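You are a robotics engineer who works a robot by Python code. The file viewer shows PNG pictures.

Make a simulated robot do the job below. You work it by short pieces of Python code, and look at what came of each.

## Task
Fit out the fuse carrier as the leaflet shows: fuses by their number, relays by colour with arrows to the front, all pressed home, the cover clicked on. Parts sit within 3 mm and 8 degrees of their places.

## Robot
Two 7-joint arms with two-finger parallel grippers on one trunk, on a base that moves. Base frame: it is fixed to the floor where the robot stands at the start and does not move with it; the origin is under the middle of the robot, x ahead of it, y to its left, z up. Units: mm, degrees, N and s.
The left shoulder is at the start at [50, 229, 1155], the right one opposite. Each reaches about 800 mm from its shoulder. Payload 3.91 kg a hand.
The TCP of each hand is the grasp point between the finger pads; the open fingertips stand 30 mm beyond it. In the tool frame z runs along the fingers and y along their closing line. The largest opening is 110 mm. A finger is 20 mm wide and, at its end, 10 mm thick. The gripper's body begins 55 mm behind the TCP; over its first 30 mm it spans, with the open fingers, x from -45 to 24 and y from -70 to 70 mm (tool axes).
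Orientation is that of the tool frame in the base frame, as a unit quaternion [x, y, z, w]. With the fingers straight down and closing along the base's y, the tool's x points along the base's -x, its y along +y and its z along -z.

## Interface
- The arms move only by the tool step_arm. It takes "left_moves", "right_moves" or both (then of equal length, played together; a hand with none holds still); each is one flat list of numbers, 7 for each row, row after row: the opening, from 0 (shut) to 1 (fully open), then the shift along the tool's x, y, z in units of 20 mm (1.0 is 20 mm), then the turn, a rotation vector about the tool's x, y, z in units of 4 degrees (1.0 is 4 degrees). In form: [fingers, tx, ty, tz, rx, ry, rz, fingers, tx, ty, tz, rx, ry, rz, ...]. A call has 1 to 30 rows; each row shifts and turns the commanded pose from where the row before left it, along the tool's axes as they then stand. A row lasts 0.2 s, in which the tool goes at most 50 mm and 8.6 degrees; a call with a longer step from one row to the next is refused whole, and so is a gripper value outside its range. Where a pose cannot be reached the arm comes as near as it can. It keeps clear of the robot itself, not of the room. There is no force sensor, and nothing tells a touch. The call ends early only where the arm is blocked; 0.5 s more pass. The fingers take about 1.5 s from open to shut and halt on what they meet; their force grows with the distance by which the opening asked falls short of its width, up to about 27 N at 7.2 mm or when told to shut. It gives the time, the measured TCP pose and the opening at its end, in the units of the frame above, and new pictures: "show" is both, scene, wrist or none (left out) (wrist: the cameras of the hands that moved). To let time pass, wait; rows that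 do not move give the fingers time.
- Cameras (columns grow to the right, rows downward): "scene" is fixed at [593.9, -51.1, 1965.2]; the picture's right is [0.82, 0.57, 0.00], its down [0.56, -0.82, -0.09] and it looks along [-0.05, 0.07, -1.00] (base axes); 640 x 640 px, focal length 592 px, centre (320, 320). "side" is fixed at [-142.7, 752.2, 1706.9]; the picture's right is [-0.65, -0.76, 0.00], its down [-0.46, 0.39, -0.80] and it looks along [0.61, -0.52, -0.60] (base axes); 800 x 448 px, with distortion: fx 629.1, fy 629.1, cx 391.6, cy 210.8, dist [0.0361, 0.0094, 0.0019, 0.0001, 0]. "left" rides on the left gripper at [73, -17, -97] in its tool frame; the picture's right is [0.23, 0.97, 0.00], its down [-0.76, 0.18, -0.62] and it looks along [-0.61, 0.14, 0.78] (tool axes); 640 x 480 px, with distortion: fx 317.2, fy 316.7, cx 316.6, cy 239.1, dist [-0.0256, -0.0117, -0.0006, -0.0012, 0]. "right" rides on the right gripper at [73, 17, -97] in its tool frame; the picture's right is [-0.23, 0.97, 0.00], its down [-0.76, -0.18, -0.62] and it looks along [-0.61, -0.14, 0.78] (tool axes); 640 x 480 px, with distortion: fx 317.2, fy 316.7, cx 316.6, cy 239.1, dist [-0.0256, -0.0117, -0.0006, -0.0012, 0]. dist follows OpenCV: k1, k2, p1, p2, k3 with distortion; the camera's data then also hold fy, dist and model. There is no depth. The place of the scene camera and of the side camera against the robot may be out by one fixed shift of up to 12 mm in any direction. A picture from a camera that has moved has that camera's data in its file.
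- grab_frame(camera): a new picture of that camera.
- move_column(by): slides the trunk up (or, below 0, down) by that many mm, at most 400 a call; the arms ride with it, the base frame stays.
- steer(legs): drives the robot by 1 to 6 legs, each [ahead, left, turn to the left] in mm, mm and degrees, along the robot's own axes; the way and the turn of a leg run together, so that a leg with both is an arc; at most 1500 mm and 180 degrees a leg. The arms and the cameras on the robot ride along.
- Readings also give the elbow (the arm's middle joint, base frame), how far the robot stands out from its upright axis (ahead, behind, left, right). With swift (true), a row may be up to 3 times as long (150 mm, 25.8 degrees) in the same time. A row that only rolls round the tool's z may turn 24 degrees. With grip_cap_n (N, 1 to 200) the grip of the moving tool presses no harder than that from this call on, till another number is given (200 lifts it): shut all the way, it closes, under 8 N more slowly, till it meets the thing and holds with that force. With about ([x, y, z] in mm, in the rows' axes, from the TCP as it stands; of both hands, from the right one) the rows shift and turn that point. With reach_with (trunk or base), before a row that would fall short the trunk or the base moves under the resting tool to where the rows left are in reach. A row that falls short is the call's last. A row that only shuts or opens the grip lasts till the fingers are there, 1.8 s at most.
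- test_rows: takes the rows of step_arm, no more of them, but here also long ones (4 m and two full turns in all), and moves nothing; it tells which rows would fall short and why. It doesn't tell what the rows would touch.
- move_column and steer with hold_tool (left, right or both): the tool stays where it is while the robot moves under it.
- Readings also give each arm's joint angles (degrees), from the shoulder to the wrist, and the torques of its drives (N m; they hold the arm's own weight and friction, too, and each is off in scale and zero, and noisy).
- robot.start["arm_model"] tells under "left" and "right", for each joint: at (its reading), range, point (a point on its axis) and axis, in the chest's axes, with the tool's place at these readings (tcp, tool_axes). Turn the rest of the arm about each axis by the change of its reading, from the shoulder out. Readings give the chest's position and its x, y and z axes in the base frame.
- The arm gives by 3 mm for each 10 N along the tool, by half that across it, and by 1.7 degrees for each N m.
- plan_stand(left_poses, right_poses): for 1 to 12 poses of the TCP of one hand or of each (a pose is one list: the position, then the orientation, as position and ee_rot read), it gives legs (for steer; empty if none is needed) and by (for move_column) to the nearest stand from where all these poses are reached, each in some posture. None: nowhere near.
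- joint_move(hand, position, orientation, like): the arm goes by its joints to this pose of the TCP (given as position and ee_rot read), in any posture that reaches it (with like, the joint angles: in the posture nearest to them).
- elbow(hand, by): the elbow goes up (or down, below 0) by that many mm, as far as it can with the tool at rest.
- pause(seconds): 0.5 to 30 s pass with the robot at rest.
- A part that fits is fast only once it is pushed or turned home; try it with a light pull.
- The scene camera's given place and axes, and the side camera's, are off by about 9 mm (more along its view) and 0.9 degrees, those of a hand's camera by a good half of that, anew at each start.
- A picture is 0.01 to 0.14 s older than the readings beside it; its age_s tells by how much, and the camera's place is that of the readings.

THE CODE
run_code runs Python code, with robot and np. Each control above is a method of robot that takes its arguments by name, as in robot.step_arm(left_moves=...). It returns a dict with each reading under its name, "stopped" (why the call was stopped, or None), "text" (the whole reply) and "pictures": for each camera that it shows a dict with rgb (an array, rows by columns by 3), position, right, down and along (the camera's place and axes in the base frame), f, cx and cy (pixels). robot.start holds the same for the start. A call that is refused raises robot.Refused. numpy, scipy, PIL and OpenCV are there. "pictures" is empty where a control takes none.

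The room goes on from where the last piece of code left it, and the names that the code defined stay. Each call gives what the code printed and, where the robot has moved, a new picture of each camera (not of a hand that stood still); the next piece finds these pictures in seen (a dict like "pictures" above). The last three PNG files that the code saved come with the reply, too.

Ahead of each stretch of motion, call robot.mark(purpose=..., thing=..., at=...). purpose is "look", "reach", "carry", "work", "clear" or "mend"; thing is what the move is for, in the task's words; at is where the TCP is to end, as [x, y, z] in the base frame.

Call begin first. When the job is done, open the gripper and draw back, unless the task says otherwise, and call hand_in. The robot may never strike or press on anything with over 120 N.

Request:
begin()

```text
The code runs in /workdir/runs/start0.
clock: 0.0
left_position: [407.0, 256.2, 1141.4]
left_ee_rot: [0.0, 1.0, 0.0, 0.0]
left_finger_gap: 110.3
left_joint angles: [101.2, 54.3, -70.6, 106.0, -74.6, 115.2, -123.7]
left_joint torques: [12.01, -1.53, 5.0, -1.13, 0.0, -0.01, -0.13]
left_elbow: [241.7, 470.4, 1201.0]
right_position: [327.6, -128.7, 1126.9]
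right_ee_rot: [-0.001, 1.0, -0.001, 0.0]
right_finger_gap: 109.9
right_joint angles: [94.1, 35.9, -60.5, 120.5, -69.4, 115.2, -89.9]
right_joint torques: [10.61, 1.23, 5.93, -1.63, -0.14, -0.31, 0.05]
right_elbow: [308.8, -397.4, 1185.5]
trunk travel left (down, up): [-375.0, 128.0]
robot x, y, heading: [-5.3, 1.5, 0.1]
stands out: [454.0, 295.0, 539.0, 466.0]
chest position: [-0.5, 1.5, 1154.5]
chest axes: [[1.0, 0.0, 0.0], [0.0, 1.0, 0.0], [0.0, 0.0, 1.0]]
at 0 s; pictures: scene, right, left, side
```

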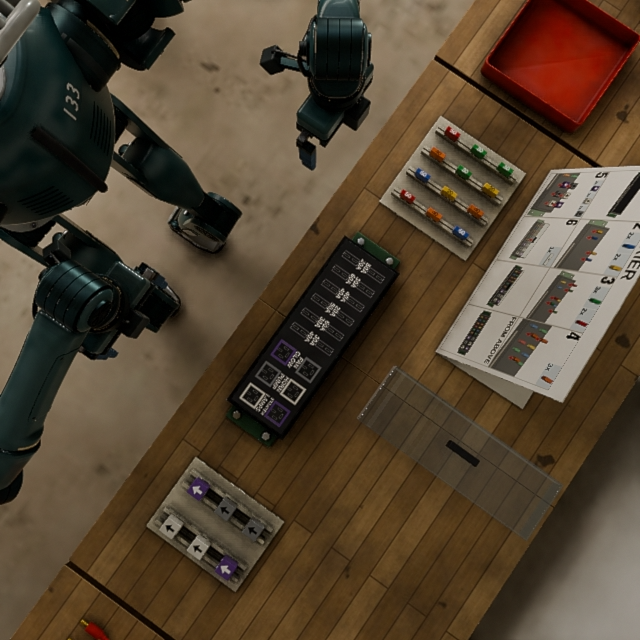

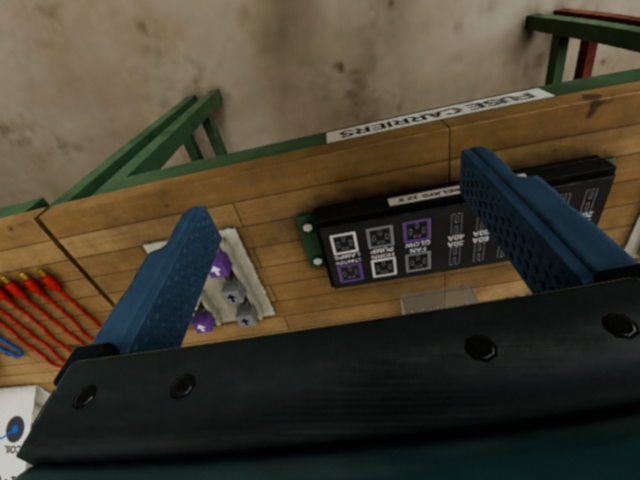

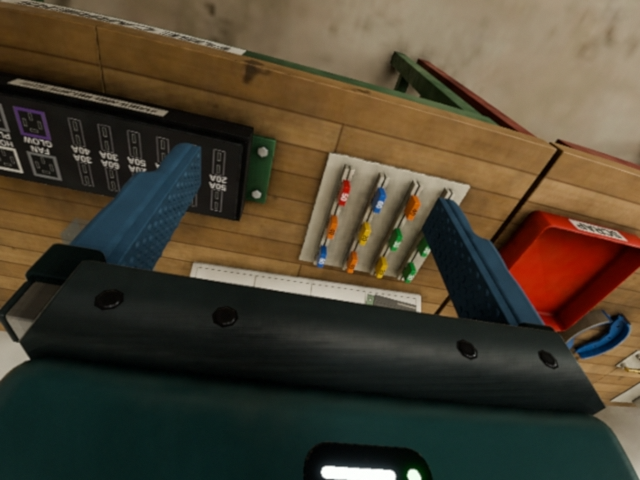

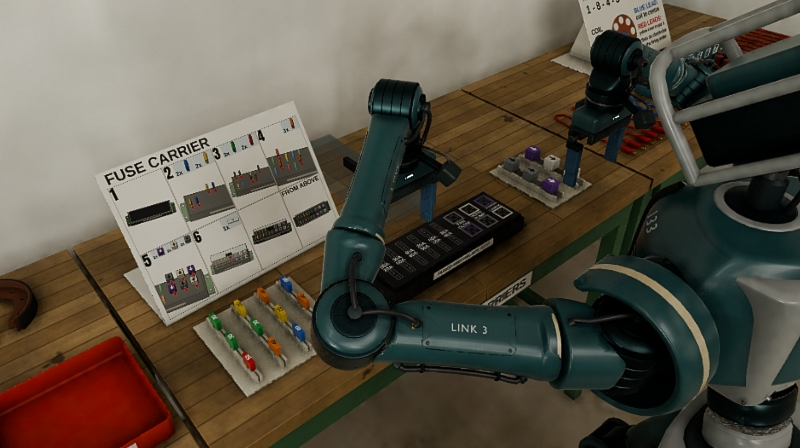

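```python
import cv2, os
from PIL import Image
S=robot.start
print(S.keys())
for k,v in S.items():
    if k not in('pictures','text'): print(k,v)
for k,p in S['pictures'].items():
    print(k,{a:b for a,b in p.items() if a!='rgb'})
def crop(p,box,sc,name):
    rgb=p['rgb'] if isinstance(p,dict) else p
    im=Image.fromarray(rgb).crop(box)
    im=im.resize((int(im.width*sc),int(im.height*sc)),Image.BICUBIC); im.save(name); return im
crop(S['pictures']['side'],(85,90,345,335),4.5,'a.png')
crop(S['pictures']['scene'],(425,155,640,415),4.5,'b.png')
crop(S['pictures']['scene'],(215,220,415,460),5,'c.png')
print(os.getcwd(),os.listdir('.'))
```

```text
dict_keys(['stopped', 'text', 'clock', 'left_position', 'left_ee_rot', 'left_finger_gap', 'left_joint angles', 'left_joint torques', 'left_elbow', 'right_position', 'right_ee_rot', 'right_finger_gap', 'right_joint angles', 'right_joint torques', 'right_elbow', 'trunk travel left (down, up)', 'robot x, y, heading', 'stands out', 'chest position', 'chest axes', 'pictures', 'arm_model'])
stopped None
clock 0.0
left_position [407.0, 256.2, 1141.4]
left_ee_rot [0.0, 1.0, 0.0, 0.0]
left_finger_gap 110.3
left_joint angles [101.2, 54.3, -70.6, 106.0, -74.6, 115.2, -123.7]
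left_joint torques [12.01, -1.53, 5.0, -1.13, 0.0, -0.01, -0.13]
left_elbow [241.7, 470.4, 1201.0]
right_position [327.6, -128.7, 1126.9]
right_ee_rot [-0.001, 1.0, -0.001, 0.0]
right_finger_gap 109.9
right_joint angles [94.1, 35.9, -60.5, 120.5, -69.4, 115.2, -89.9]
right_joint torques [10.61, 1.23, 5.93, -1.63, -0.14, -0.31, 0.05]
right_elbow [308.8, -397.4, 1185.5]
trunk travel left (down, up) [-375.0, 128.0]
robot x, y, heading [-5.3, 1.5, 0.1]
stands out [454.0, 295.0, 539.0, 466.0]
chest position [-0.5, 1.5, 1154.5]
chest axes [[1.0, 0.0, 0.0], [0.0, 1.0, 0.0], [0.0, 0.0, 1.0]]
arm_model {'left': {'at': [101.23, 54.32, -70.57, 106.02, -74.58, 115.16, -123.66], 'range': [[-66.0, 170.0], [-23.0, 147.0], [-147.0, 147.0], [2.0, 144.0], [-164.0, 164.0], [-115.0, 115.0], [-172.0, 172.0]], 'point': [[50.0, 164.6, 0.0], [50.0, 229.0, 0.0], [103.2, 304.5, 10.6], [241.1, 469.8, 44.7], [304.1, 410.1, 90.4], [406.5, 256.5, 177.2], [406.5, 256.5, 122.2]], 'axis': [[0.0, -1.0, 0.0], [-0.1947, 0.0, 0.9809], [-0.5721, -0.8123, -0.1136], [0.4487, -0.1941, -0.8723], [-0.502, 0.7528, -0.4257], [0.832, 0.5547, -0.0002], [-0.0001, 0.0006, 1.0]], 'slides': [False, False, False, False, False, False, False], 'tcp': [406.5, 256.4, -12.8], 'tool_axes': [[-1.0, -0.0006, -0.0001], [-0.0006, 1.0, -0.0006], [0.0001, -0.0006, -1.0]]}, 'right': {'at': [94.14, 35.9, -60.49, 120.46, -69.39, 115.16, -89.86], 'range': [[-66.0, 170.0], [-23.0, 147.0], [-147.0, 147.0], [2.0, 144.0], [-164.0, 164.0], [-115.0, 115.0], [-172.0, 172.0]], 'point': [[50.0, -164.6, 0.0], [50.0, -229.0, 0.0], [125.1, -283.5, 5.4], [309.9, -396.7, 28.7], [328.5, -312.8, 75.9], [328.2, -128.2, 162.7], [328.2, -128.1, 107.7]], 'axis': [[0.0, -1.0, 0.0], [0.0721, 0.0, -0.9974], [0.8079, -0.5864, 0.0584], [-0.3509, -0.399, 0.8472],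 [-0.0015, 0.9049, 0.4256], [-1.0, -0.0019, 0.0004], [-0.0004, 0.0005, -1.0]], 'slides': [False, False, False, False, False, False, False], 'tcp': [328.1, -128.1, -27.3], 'tool_axes': [[-1.0, 0.0005, 0.0004], [0.0005, 1.0, 0.0005], [-0.0004, 0.0005, -1.0]]}}
scene {'position': array([ 593.9,  -51.1, 1965.2]), 'right': array([0.825 , 0.5651, 0.    ]), 'down': array([ 0.563 , -0.8218, -0.0876]), 'along': array([-0.0495,  0.0722, -0.9962]), 'f': 592.4, 'cx': 320.0, 'cy': 320.0, 'age_s': 0.036}
right {'position': array([ 254.4, -110.9, 1224.4]), 'right': array([ 2.286e-01,  9.735e-01, -3.000e-04]), 'down': array([ 0.7628, -0.179 ,  0.6214]), 'along': array([ 0.6049, -0.1422, -0.7835]), 'f': 317.2, 'cx': 316.6, 'cy': 239.1, 'fy': 316.7, 'dist': array([-0.0256, -0.0117, -0.0006, -0.0012,  0.    ]), 'model': 'radial', 'age_s': 0.032}
left {'position': array([ 333. ,  241.1, 1238.8]), 'right': array([-0.2271,  0.9739, -0.0027]), 'down': array([0.7614, 0.1792, 0.623 ]), 'along': array([ 0.6071,  0.1394, -0.7823]), 'f': 317.2, 'cx': 316.6, 'cy': 239.1, 'fy': 316.7, 'dist': array([-0.0256, -0.0117, -0.0006, -0.0012,  0.    ]), 'model': 'radial', 'age_s': 0.033}
side {'position': array([-142.7,  752.2, 1706.9]), 'right': array([-0.6489, -0.7609,  0.    ]), 'down': array([-0.4603,  0.3926, -0.7963]), 'along': array([ 0.6058, -0.5167, -0.605 ]), 'f': 629.1, 'cx': 391.6, 'cy': 210.8, 'fy': 629.1, 'dist': array([0.0361, 0.0094, 0.0019, 0.0001, 0.    ]), 'model': 'radial', 'age_s': 0.026}
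/workdir/runs/start0 ['now.json', '.link', '.new', 'a.png', '.mark', 'c.png', '.shown', 'printed.txt', 'pics', 'b.png']
at 0 s; pictures: a.png, b.png, c.png
```

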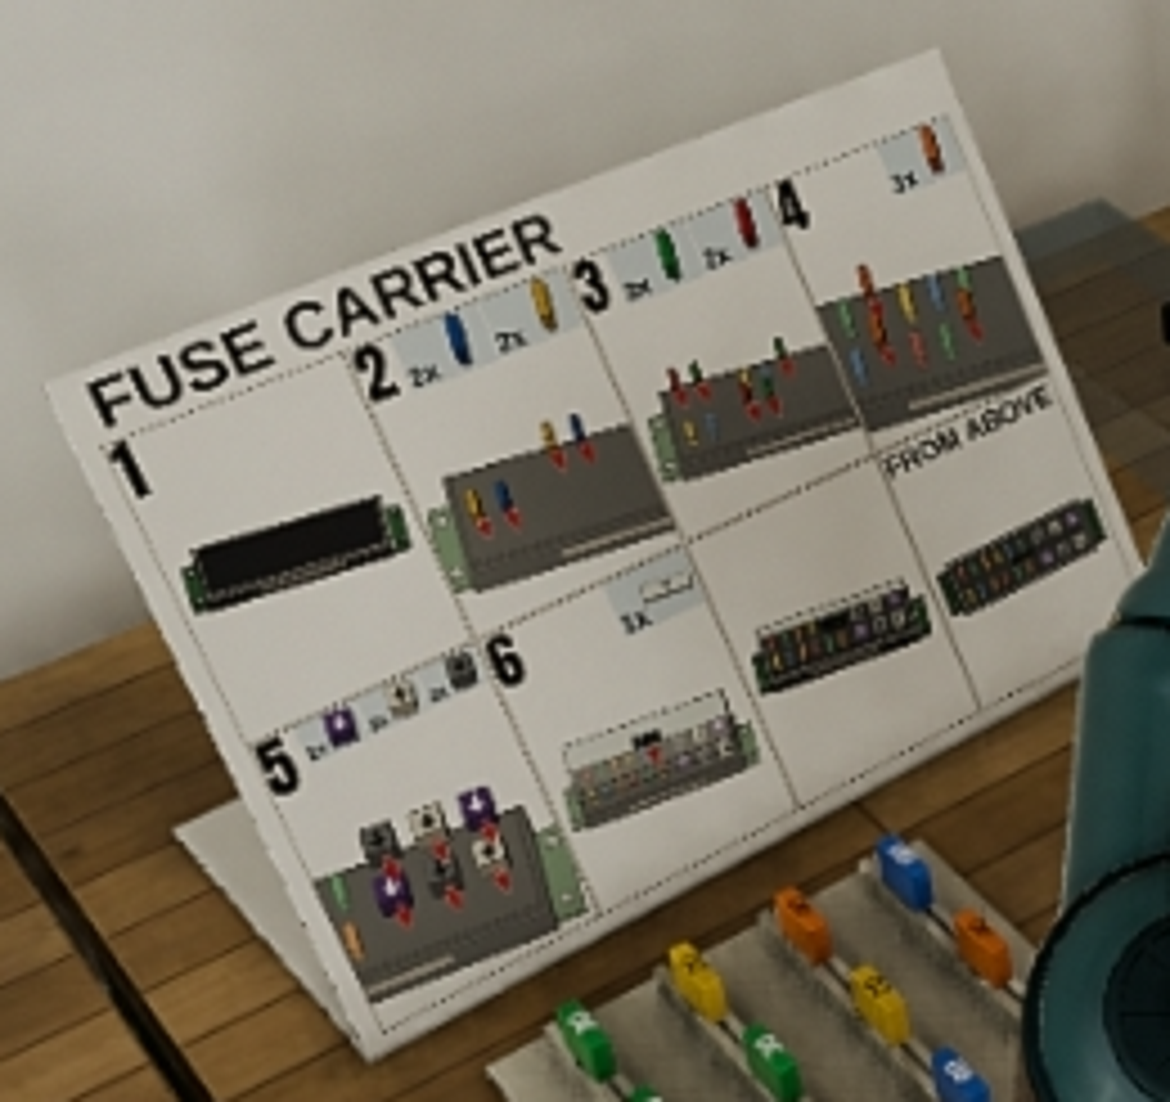

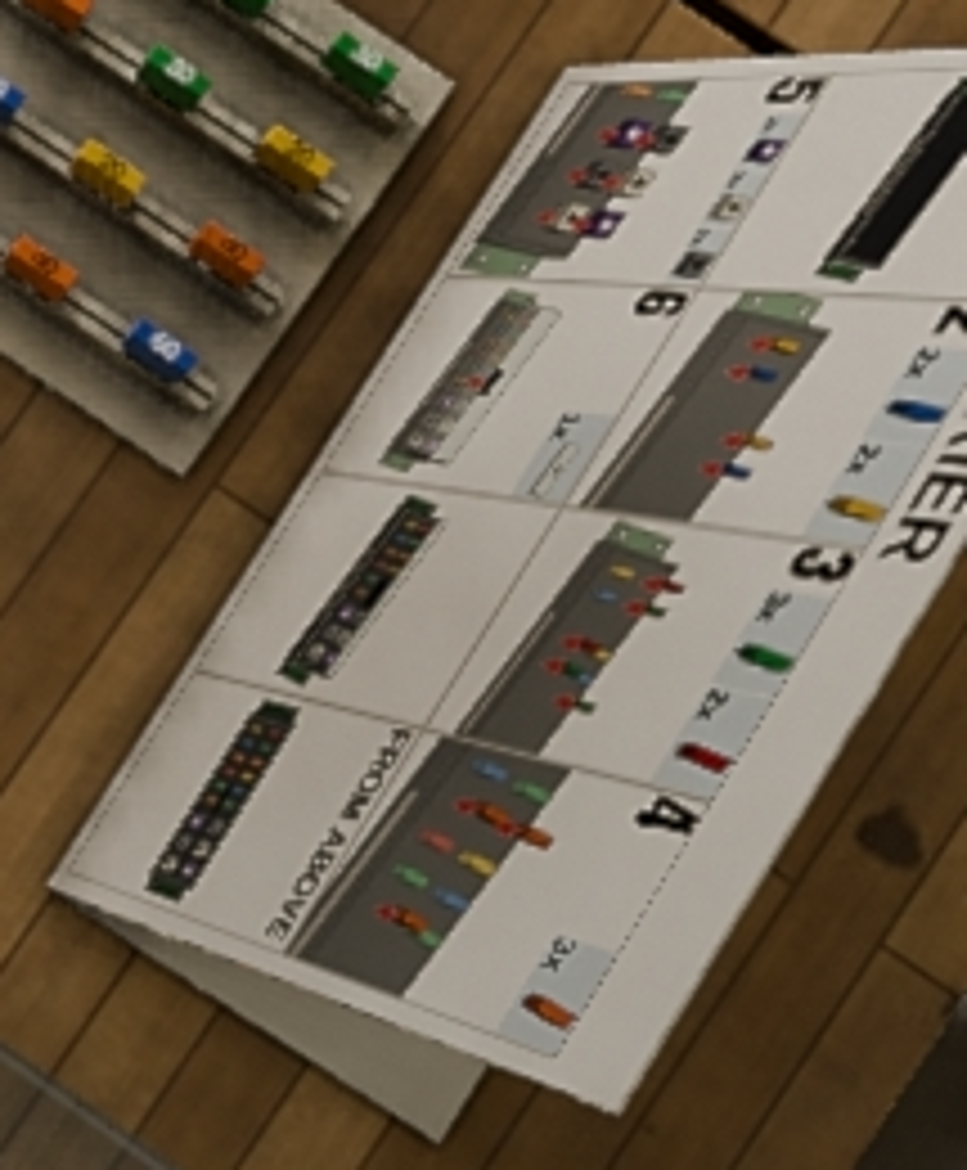

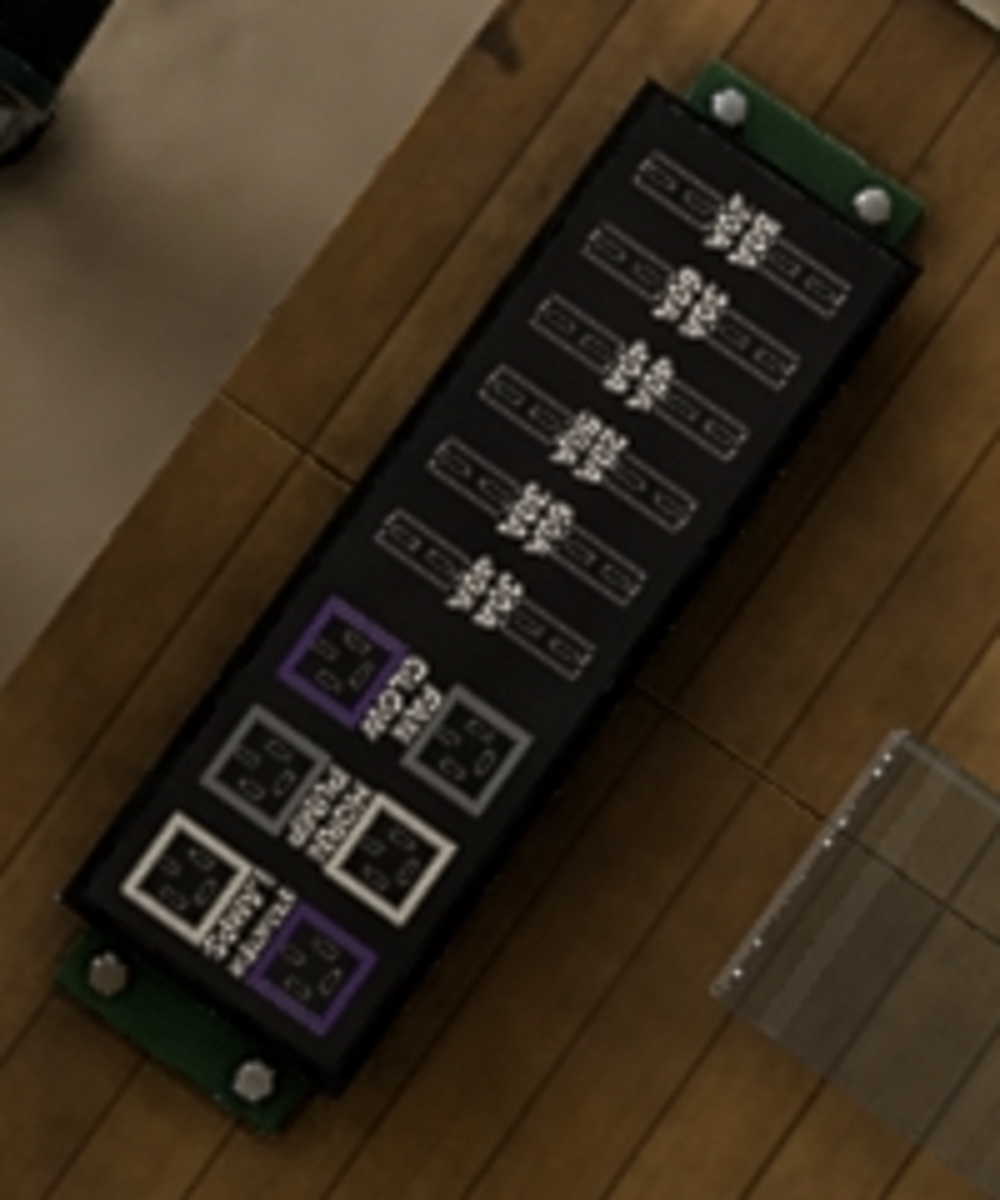

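```python
import time
def grab(cam,n=4):
    ims=[];p=None
    for i in range(n):
        r=robot.grab_frame(camera=cam)
        p=r['pictures'][cam]; ims.append(p['rgb'].astype(np.float32))
    p=dict(p); p['rgb']=np.clip(np.mean(ims,0)+.5,0,255).astype(np.uint8); p['r']={k:v for k,v in r.items() if k not in('pictures','text')}
    return p
t=time.time()
P0={c:grab(c,6) for c in ['scene','side','left','right']}
print(time.time()-t, P0['left']['r'])
crop(P0['left'],(0,60,320,260),4,'a.png')
crop(P0['left'],(280,140,480,300),6,'b.png')
crop(P0['right'],(290,140,640,320),4,'c.png')
```

```text
15.453638553619385 {'stopped': None, 'taken': ''}
at 0 s; pictures: a.png, b.png, c.png
```

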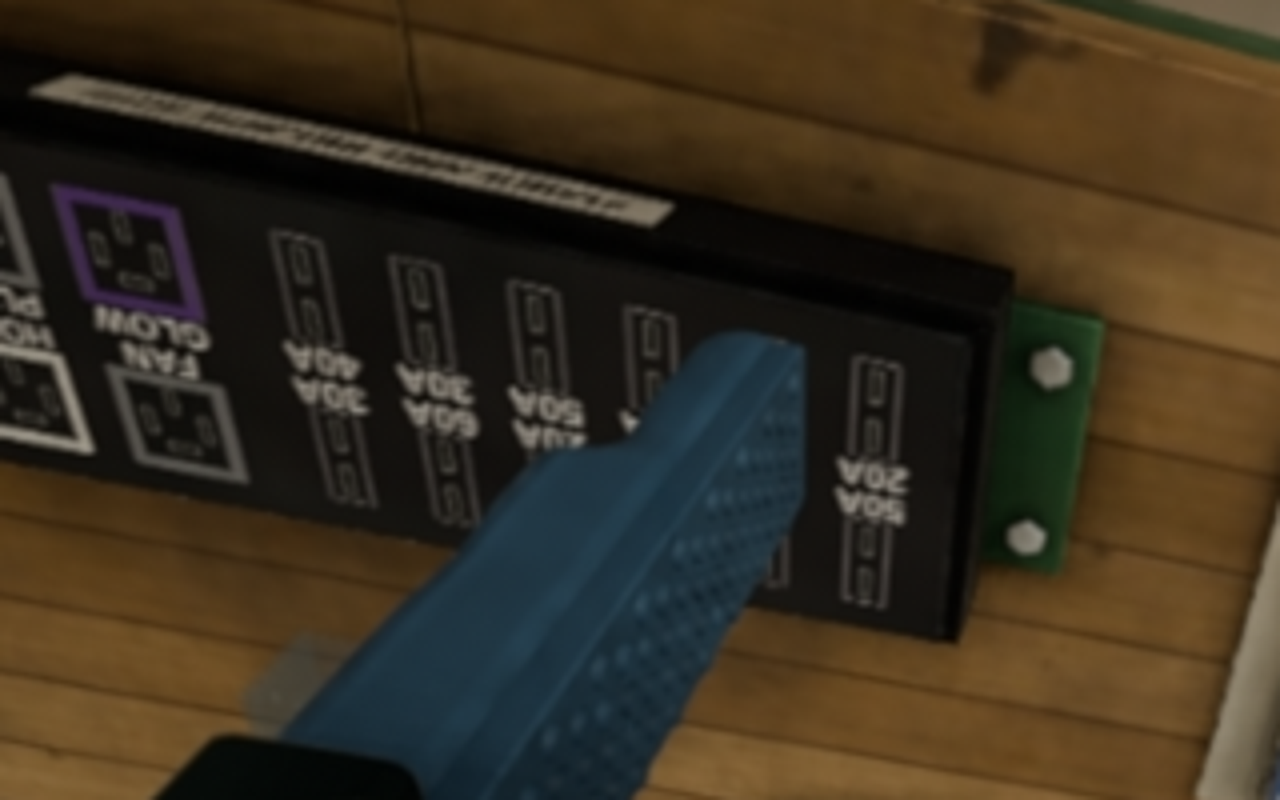

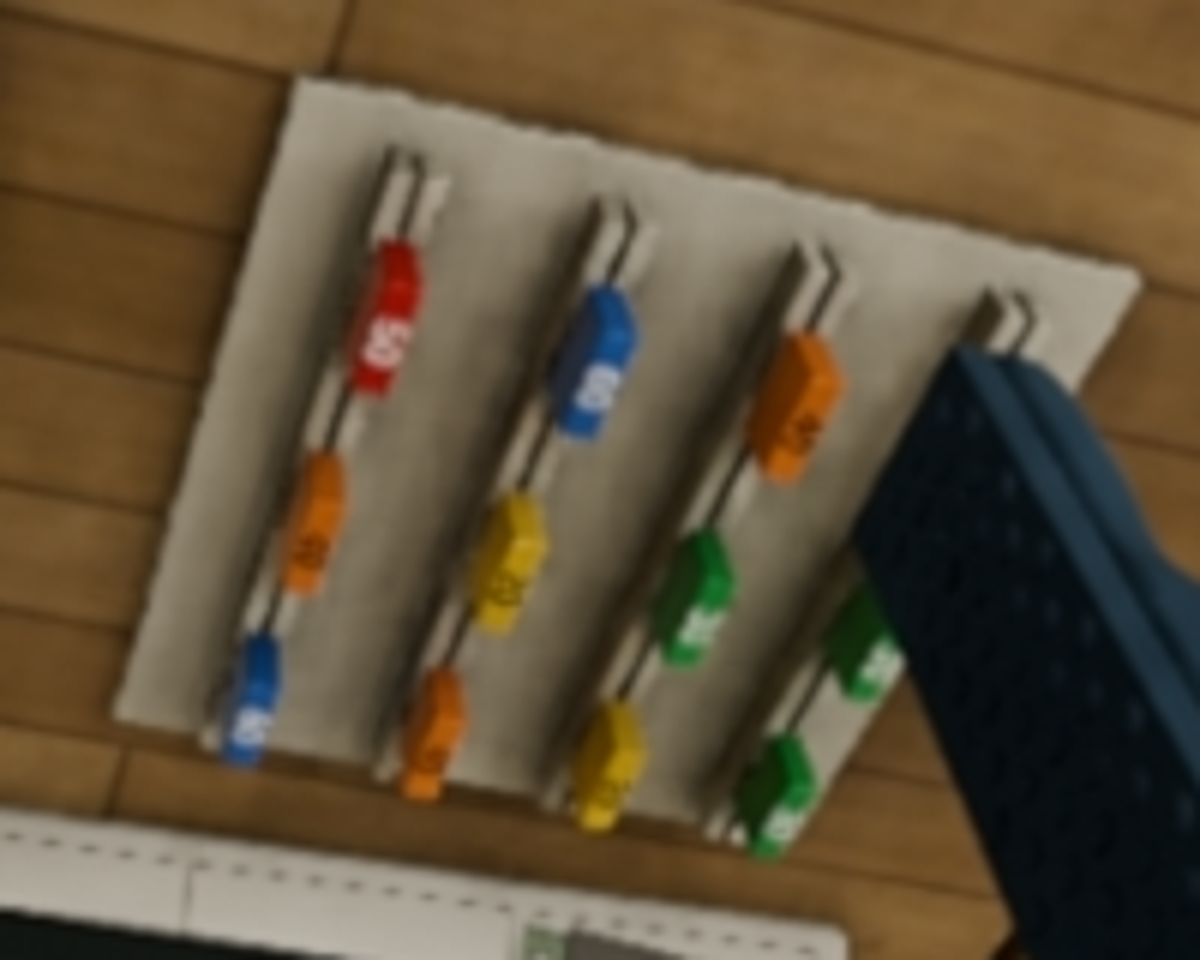

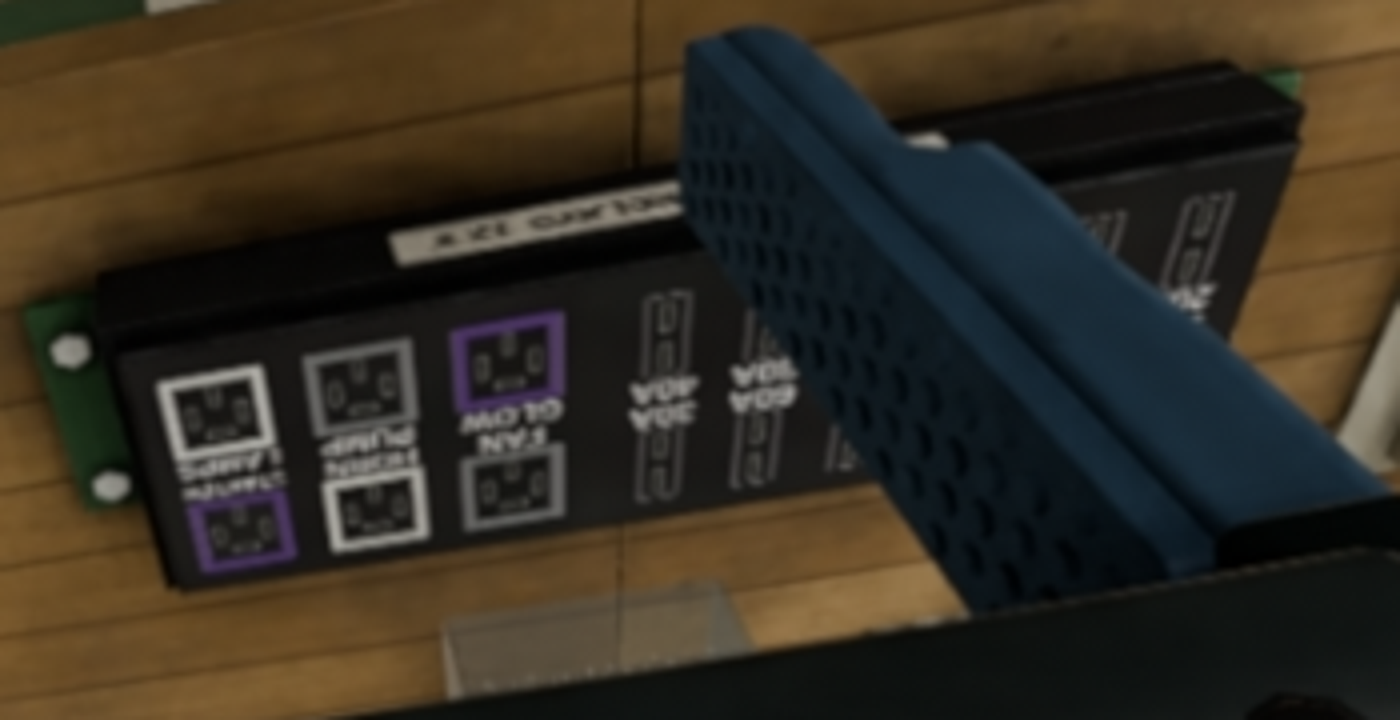

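```python
def cropg(p,box,sc,name,g=1.0):
    rgb=p['rgb'] if isinstance(p,dict) else p
    a=(255*(rgb/255.)**g).astype(np.uint8)
    return crop(a,box,sc,name)
cropg(P0['scene'],(135,445,295,600),7,'a.png',0.7)
cropg(P0['scene'],(345,355,575,550),5.5,'b.png',0.7)
cropg(P0['side'],(135,225,275,325),9,'c.png',0.8)
```

```text
at 0 s; pictures: a.png, b.png, c.png
```

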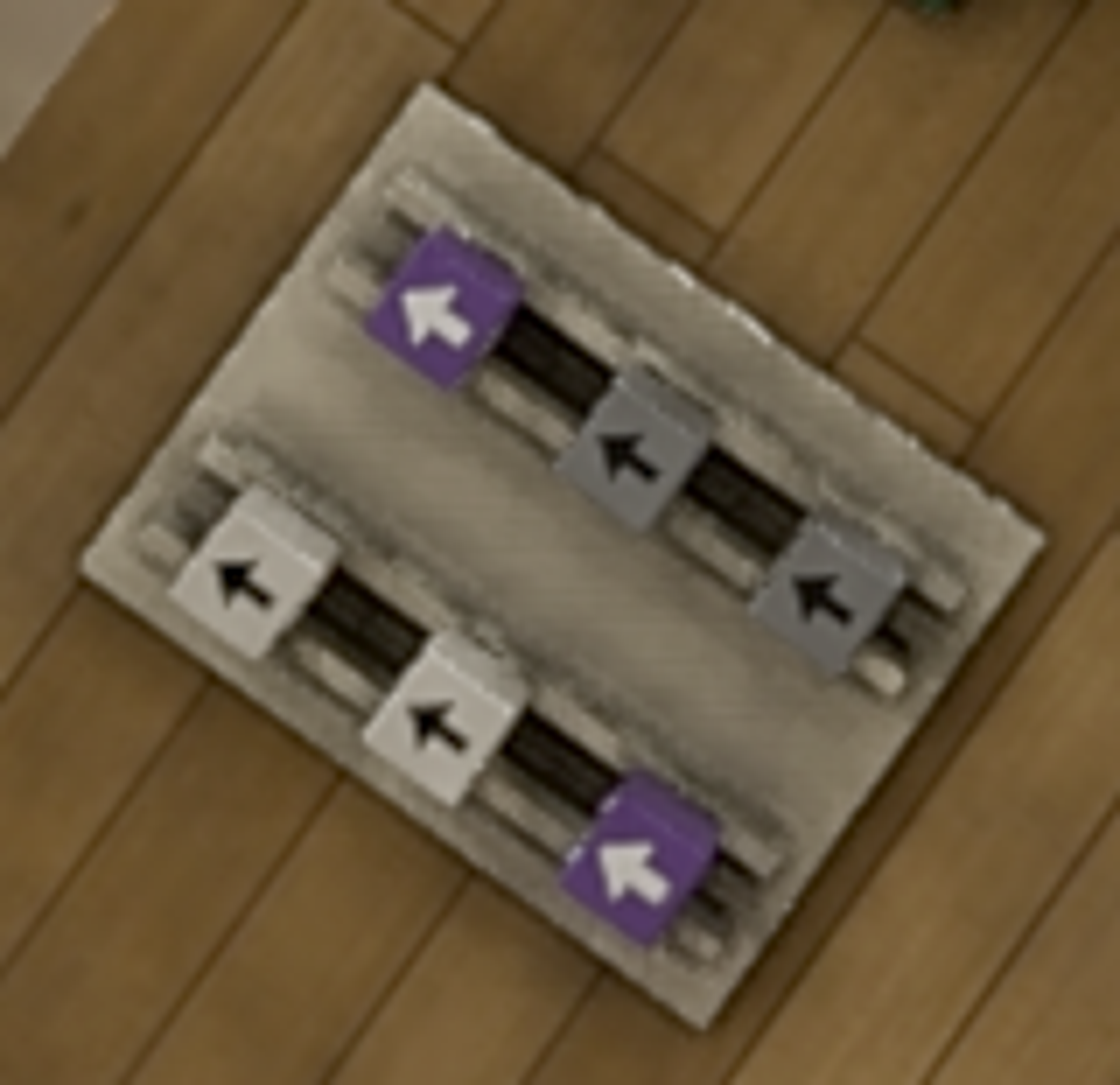

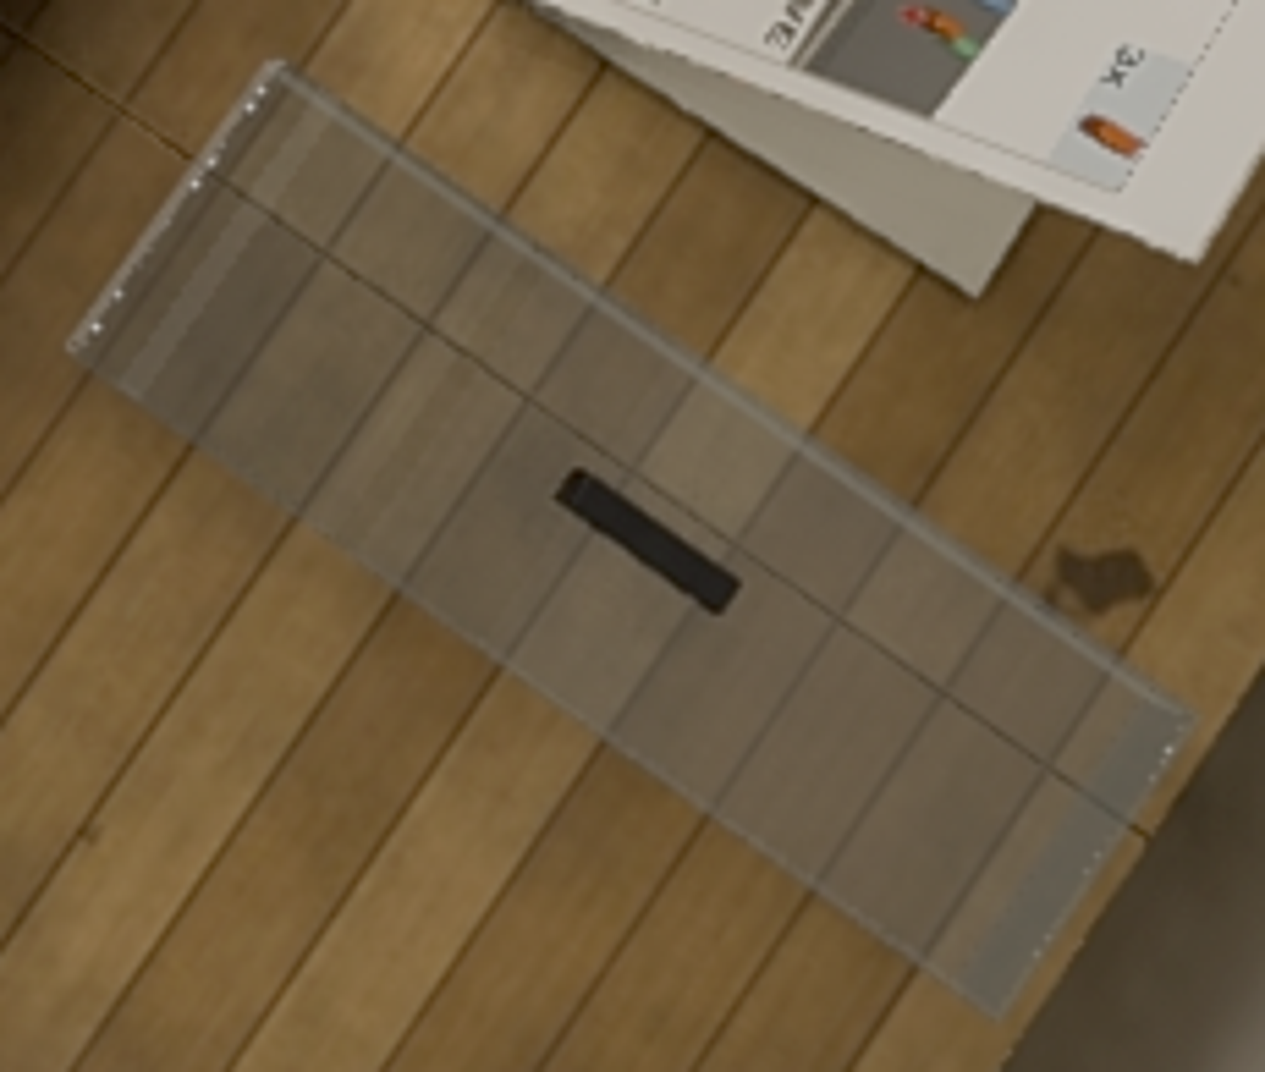

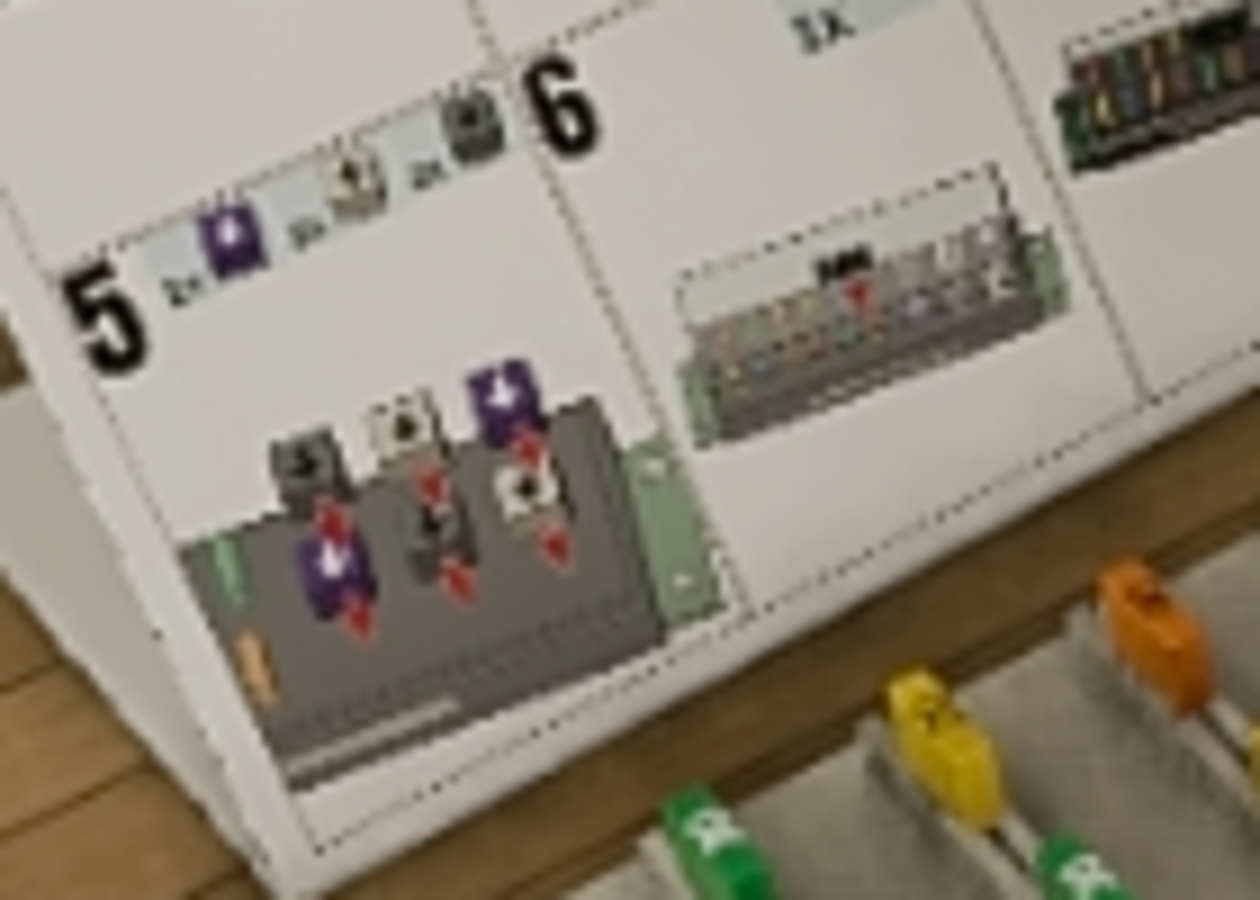

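```python
cropg(P0['side'],(480,130,610,220),9,'a.png',0.7)
cropg(P0['side'],(300,120,540,310),5.5,'b.png',0.6)
cropg(P0['side'],(240,150,345,260),10,'c.png',0.7)
```

```text
at 0 s; pictures: a.png, b.png, c.png
```

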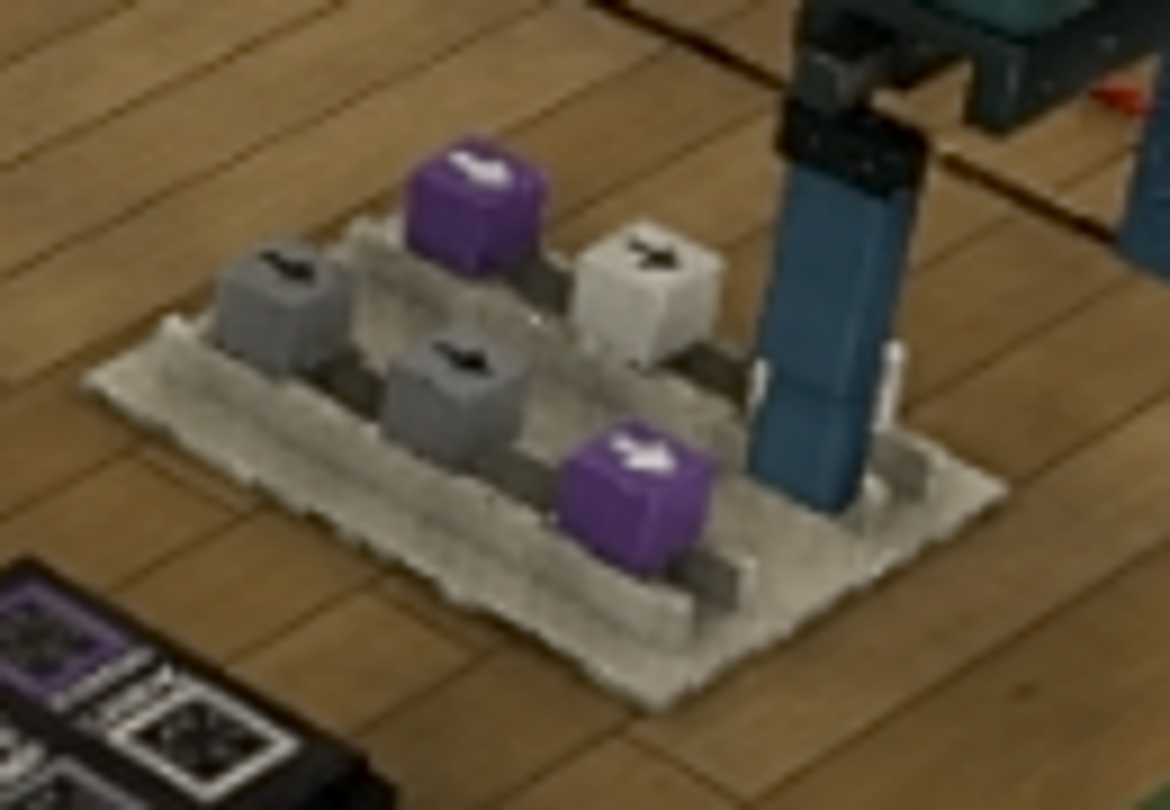

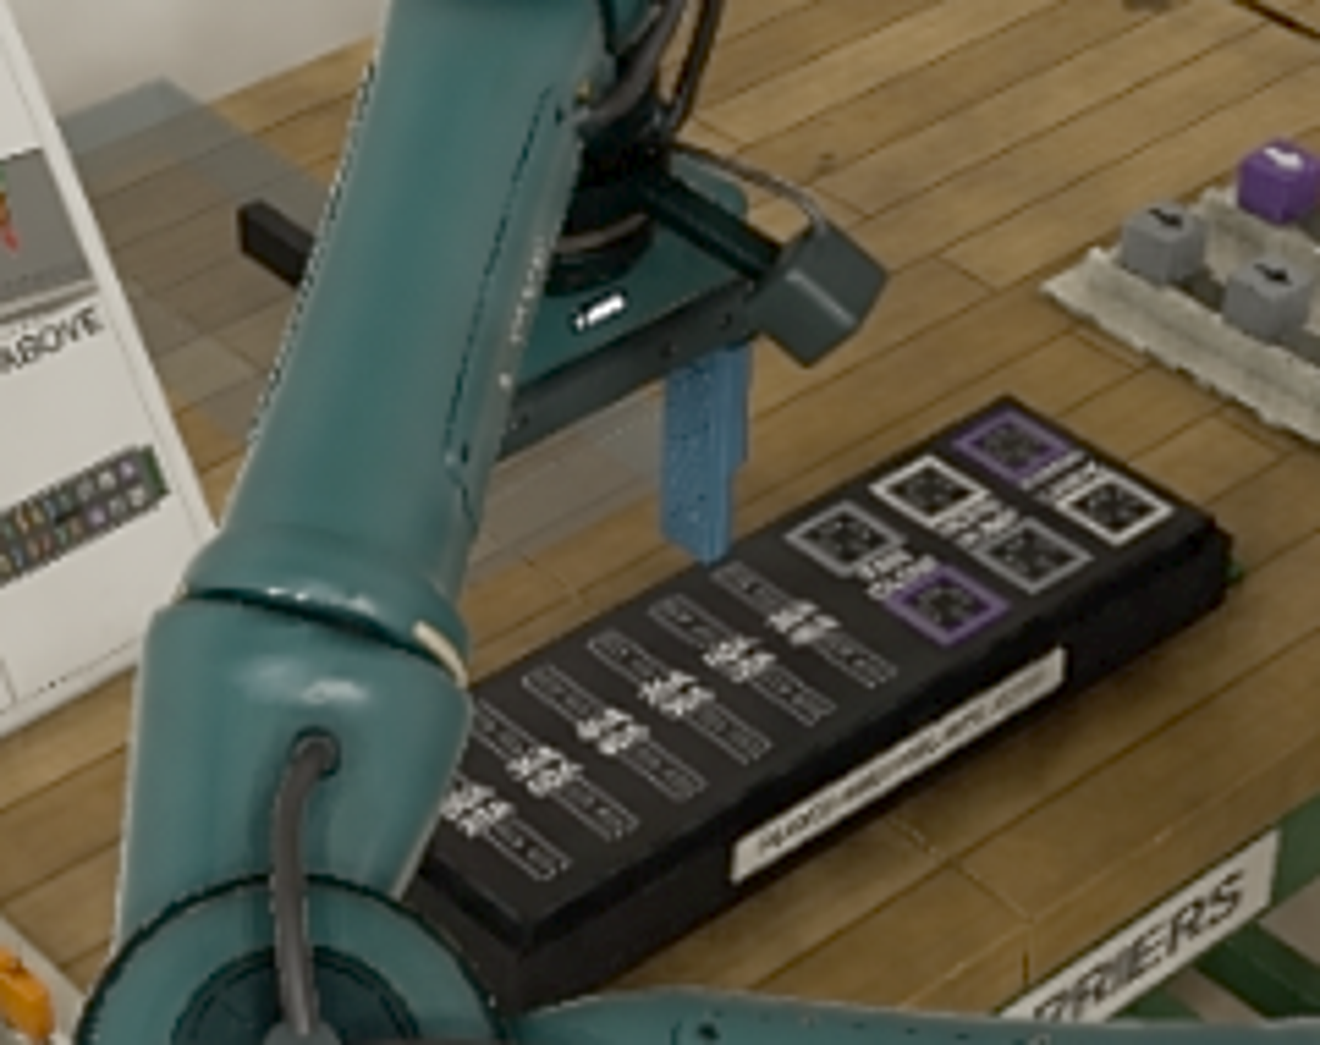

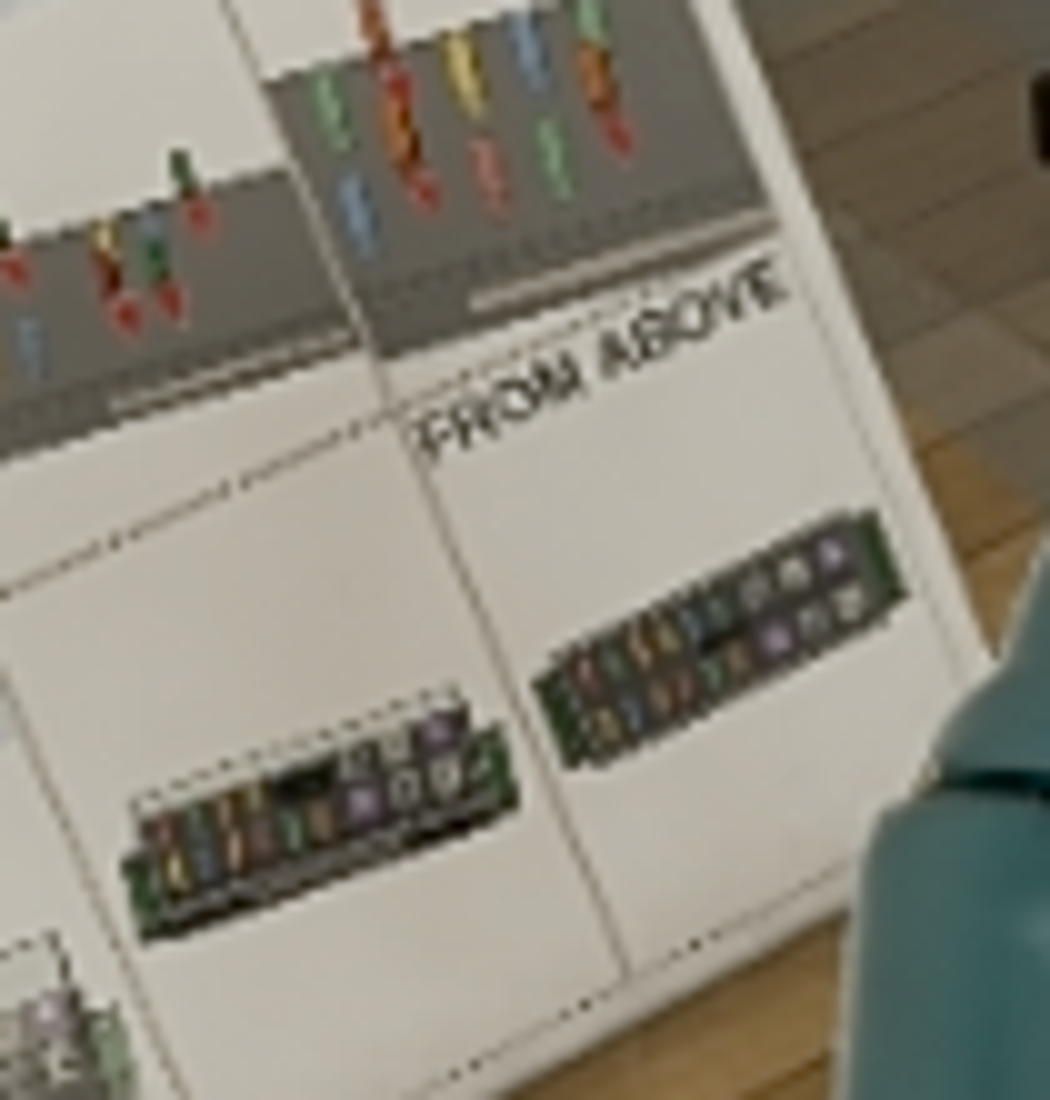

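```python
from scipy.spatial.transform import Rotation as Rot
from scipy.optimize import least_squares
def Kd(p):
    K=np.array([[p['f'],0,p['cx']],[0,p.get('fy',p['f']),p['cy']],[0,0,1.]])
    return K,np.array(p.get('dist',np.zeros(5)),float)
def Rc(p):
    M=np.stack([p['right'],p['down'],p['along']],1); U,s,V=np.linalg.svd(M); return U@V
def proj(p,X):
    X=np.atleast_2d(np.array(X,float)); c=(X-p['position'])@Rc(p)
    K,d=Kd(p); x=c[:,0]/c[:,2]; y=c[:,1]/c[:,2]; r2=x*x+y*y
    k=1+d[0]*r2+d[1]*r2**2+d[4]*r2**3
    xd=x*k+2*d[2]*x*y+d[3]*(r2+2*x*x); yd=y*k+d[2]*(r2+2*y*y)+2*d[3]*x*y
    return np.stack([K[0,0]*xd+K[0,2],K[1,1]*yd+K[1,2]],1)
def ray(p,uv):
    K,d=Kd(p); n=cv2.undistortPoints(np.array(uv,float).reshape(-1,1,2),K,d).reshape(-1,2)
    v=np.c_[n,np.ones(len(n))]@Rc(p).T
    return v/np.linalg.norm(v,axis=1,keepdims=True)
def onz(p,uv,z):
    v=ray(p,uv); t=(z-p['position'][2])/v[:,2]
    return p['position']+v*t[:,None]
def tri(obs):
    A=np.zeros((3,3));b=np.zeros(3)
    for p,uv in obs:
        v=ray(p,uv)[0]; M=np.eye(3)-np.outer(v,v); A+=M; b+=M@p['position']
    X=np.linalg.solve(A,b)
    return X,[np.round(proj(p,X)[0]-uv,1) for p,uv in obs]
def cp(o,s,xy): return np.array(o)+np.array(xy)/s-0.5
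sc=lambda *a:cp((215,220),5,a); lf=lambda *a:cp((0,60),4,a); rt=lambda *a:cp((290,140),4,a); sd=lambda *a:cp((300,120),5.5,a)
O0={'sLF':{'scene':sc(729,105),'left':lf(1050,366)},'sLB':{'scene':sc(872,203),'left':lf(1026,537)},
'sRF':{'scene':sc(108,972),'right':rt(70,350)},'sRB':{'scene':sc(254,1080),'right':rt(110,486)},
'R0F':{'scene':sc(343,662),'left':lf(128,252),'right':rt(508,362),'side':sd(946,606)},
'R0B':{'scene':sc(466,751),'left':lf(177,424),'right':rt(513,487),'side':sd(846,538)},
'R1F':{'scene':sc(265,771),'right':rt(361,387),'side':sd(1032,555)},
'R1B':{'scene':sc(389,860),'right':rt(376,509),'side':sd(932,491)},
'R2F':{'scene':sc(188,879),'right':rt(216,413),'side':sd(1112,507)},
'R2B':{'scene':sc(311,968),'right':rt(243,531),'side':sd(1013,445)}}
np.set_printoptions(suppress=True,precision=2,linewidth=160)
for k,o in O0.items():
    print(k,*tri([(P0[c],uv) for c,uv in o.items()]))
    if 'left' in o and 'right' in o: print('  LR',*tri([(P0[c],o[c]) for c in('left','right')]))
cropg(P0['scene'],(370,105,535,270),7,'a.png',0.7)
cropg(P0['side'],(185,265,325,405),8,'b.png',0.7)
cropg(P0['right'],(130,200,290,345),7,'c.png',0.7)
```

```text
sLF [515.93 205.5  832.77] [array([ 1.3, -0.6]), array([-1.6, -1.4])]
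sLB [583.14 204.91 833.85] [array([ 1.3, -0.8]), array([-1.6, -1.3])]
sRF [ 510.43 -193.58  861.24] [array([ 3. , -3.6]), array([-5.8,  1.2])]
sRB [ 577.24 -194.97  861.5 ] [array([ 3. , -3.8]), array([-5.5,  1.2])]
R0F [521.78 -46.25 886.35] [array([ 5.7, -4.5]), array([3.1, 5.2]), array([-5.9, -4.3]), array([ 4.7, -2.5])]
  LR [514.57 -41.13 898.97] [array([-1.7,  3.9]), array([ 0.2, -3.7])]
R0B [576.81 -47.19 886.67] [array([ 5.8, -4.7]), array([2.4, 4.7]), array([-5.9, -4.9]), array([ 4.4, -2.7])]
  LR [567.84 -41.67 899.94] [array([-2.1,  4.1]), array([ 0.1, -3.9])]
R1F [524.27 -94.03 885.07] [array([ 7.5, -3.8]), array([-5.1, -3.1]), array([ 3.8, -2.4])]
R1B [579.22 -94.81 885.81] [array([ 7.4, -4. ]), array([-4.9, -3.9]), array([ 3.4, -3. ])]
R2F [ 524.84 -142.4   884.14] [array([ 8. , -3.1]), array([-4.1, -3.3]), array([ 4.2, -2.4])]
R2B [ 579.18 -142.79  885.65] [array([ 7.9, -3.6]), array([-4.2, -4. ]), array([ 3.7, -3. ])]
at 0 s; pictures: a.png, b.png, c.png
```

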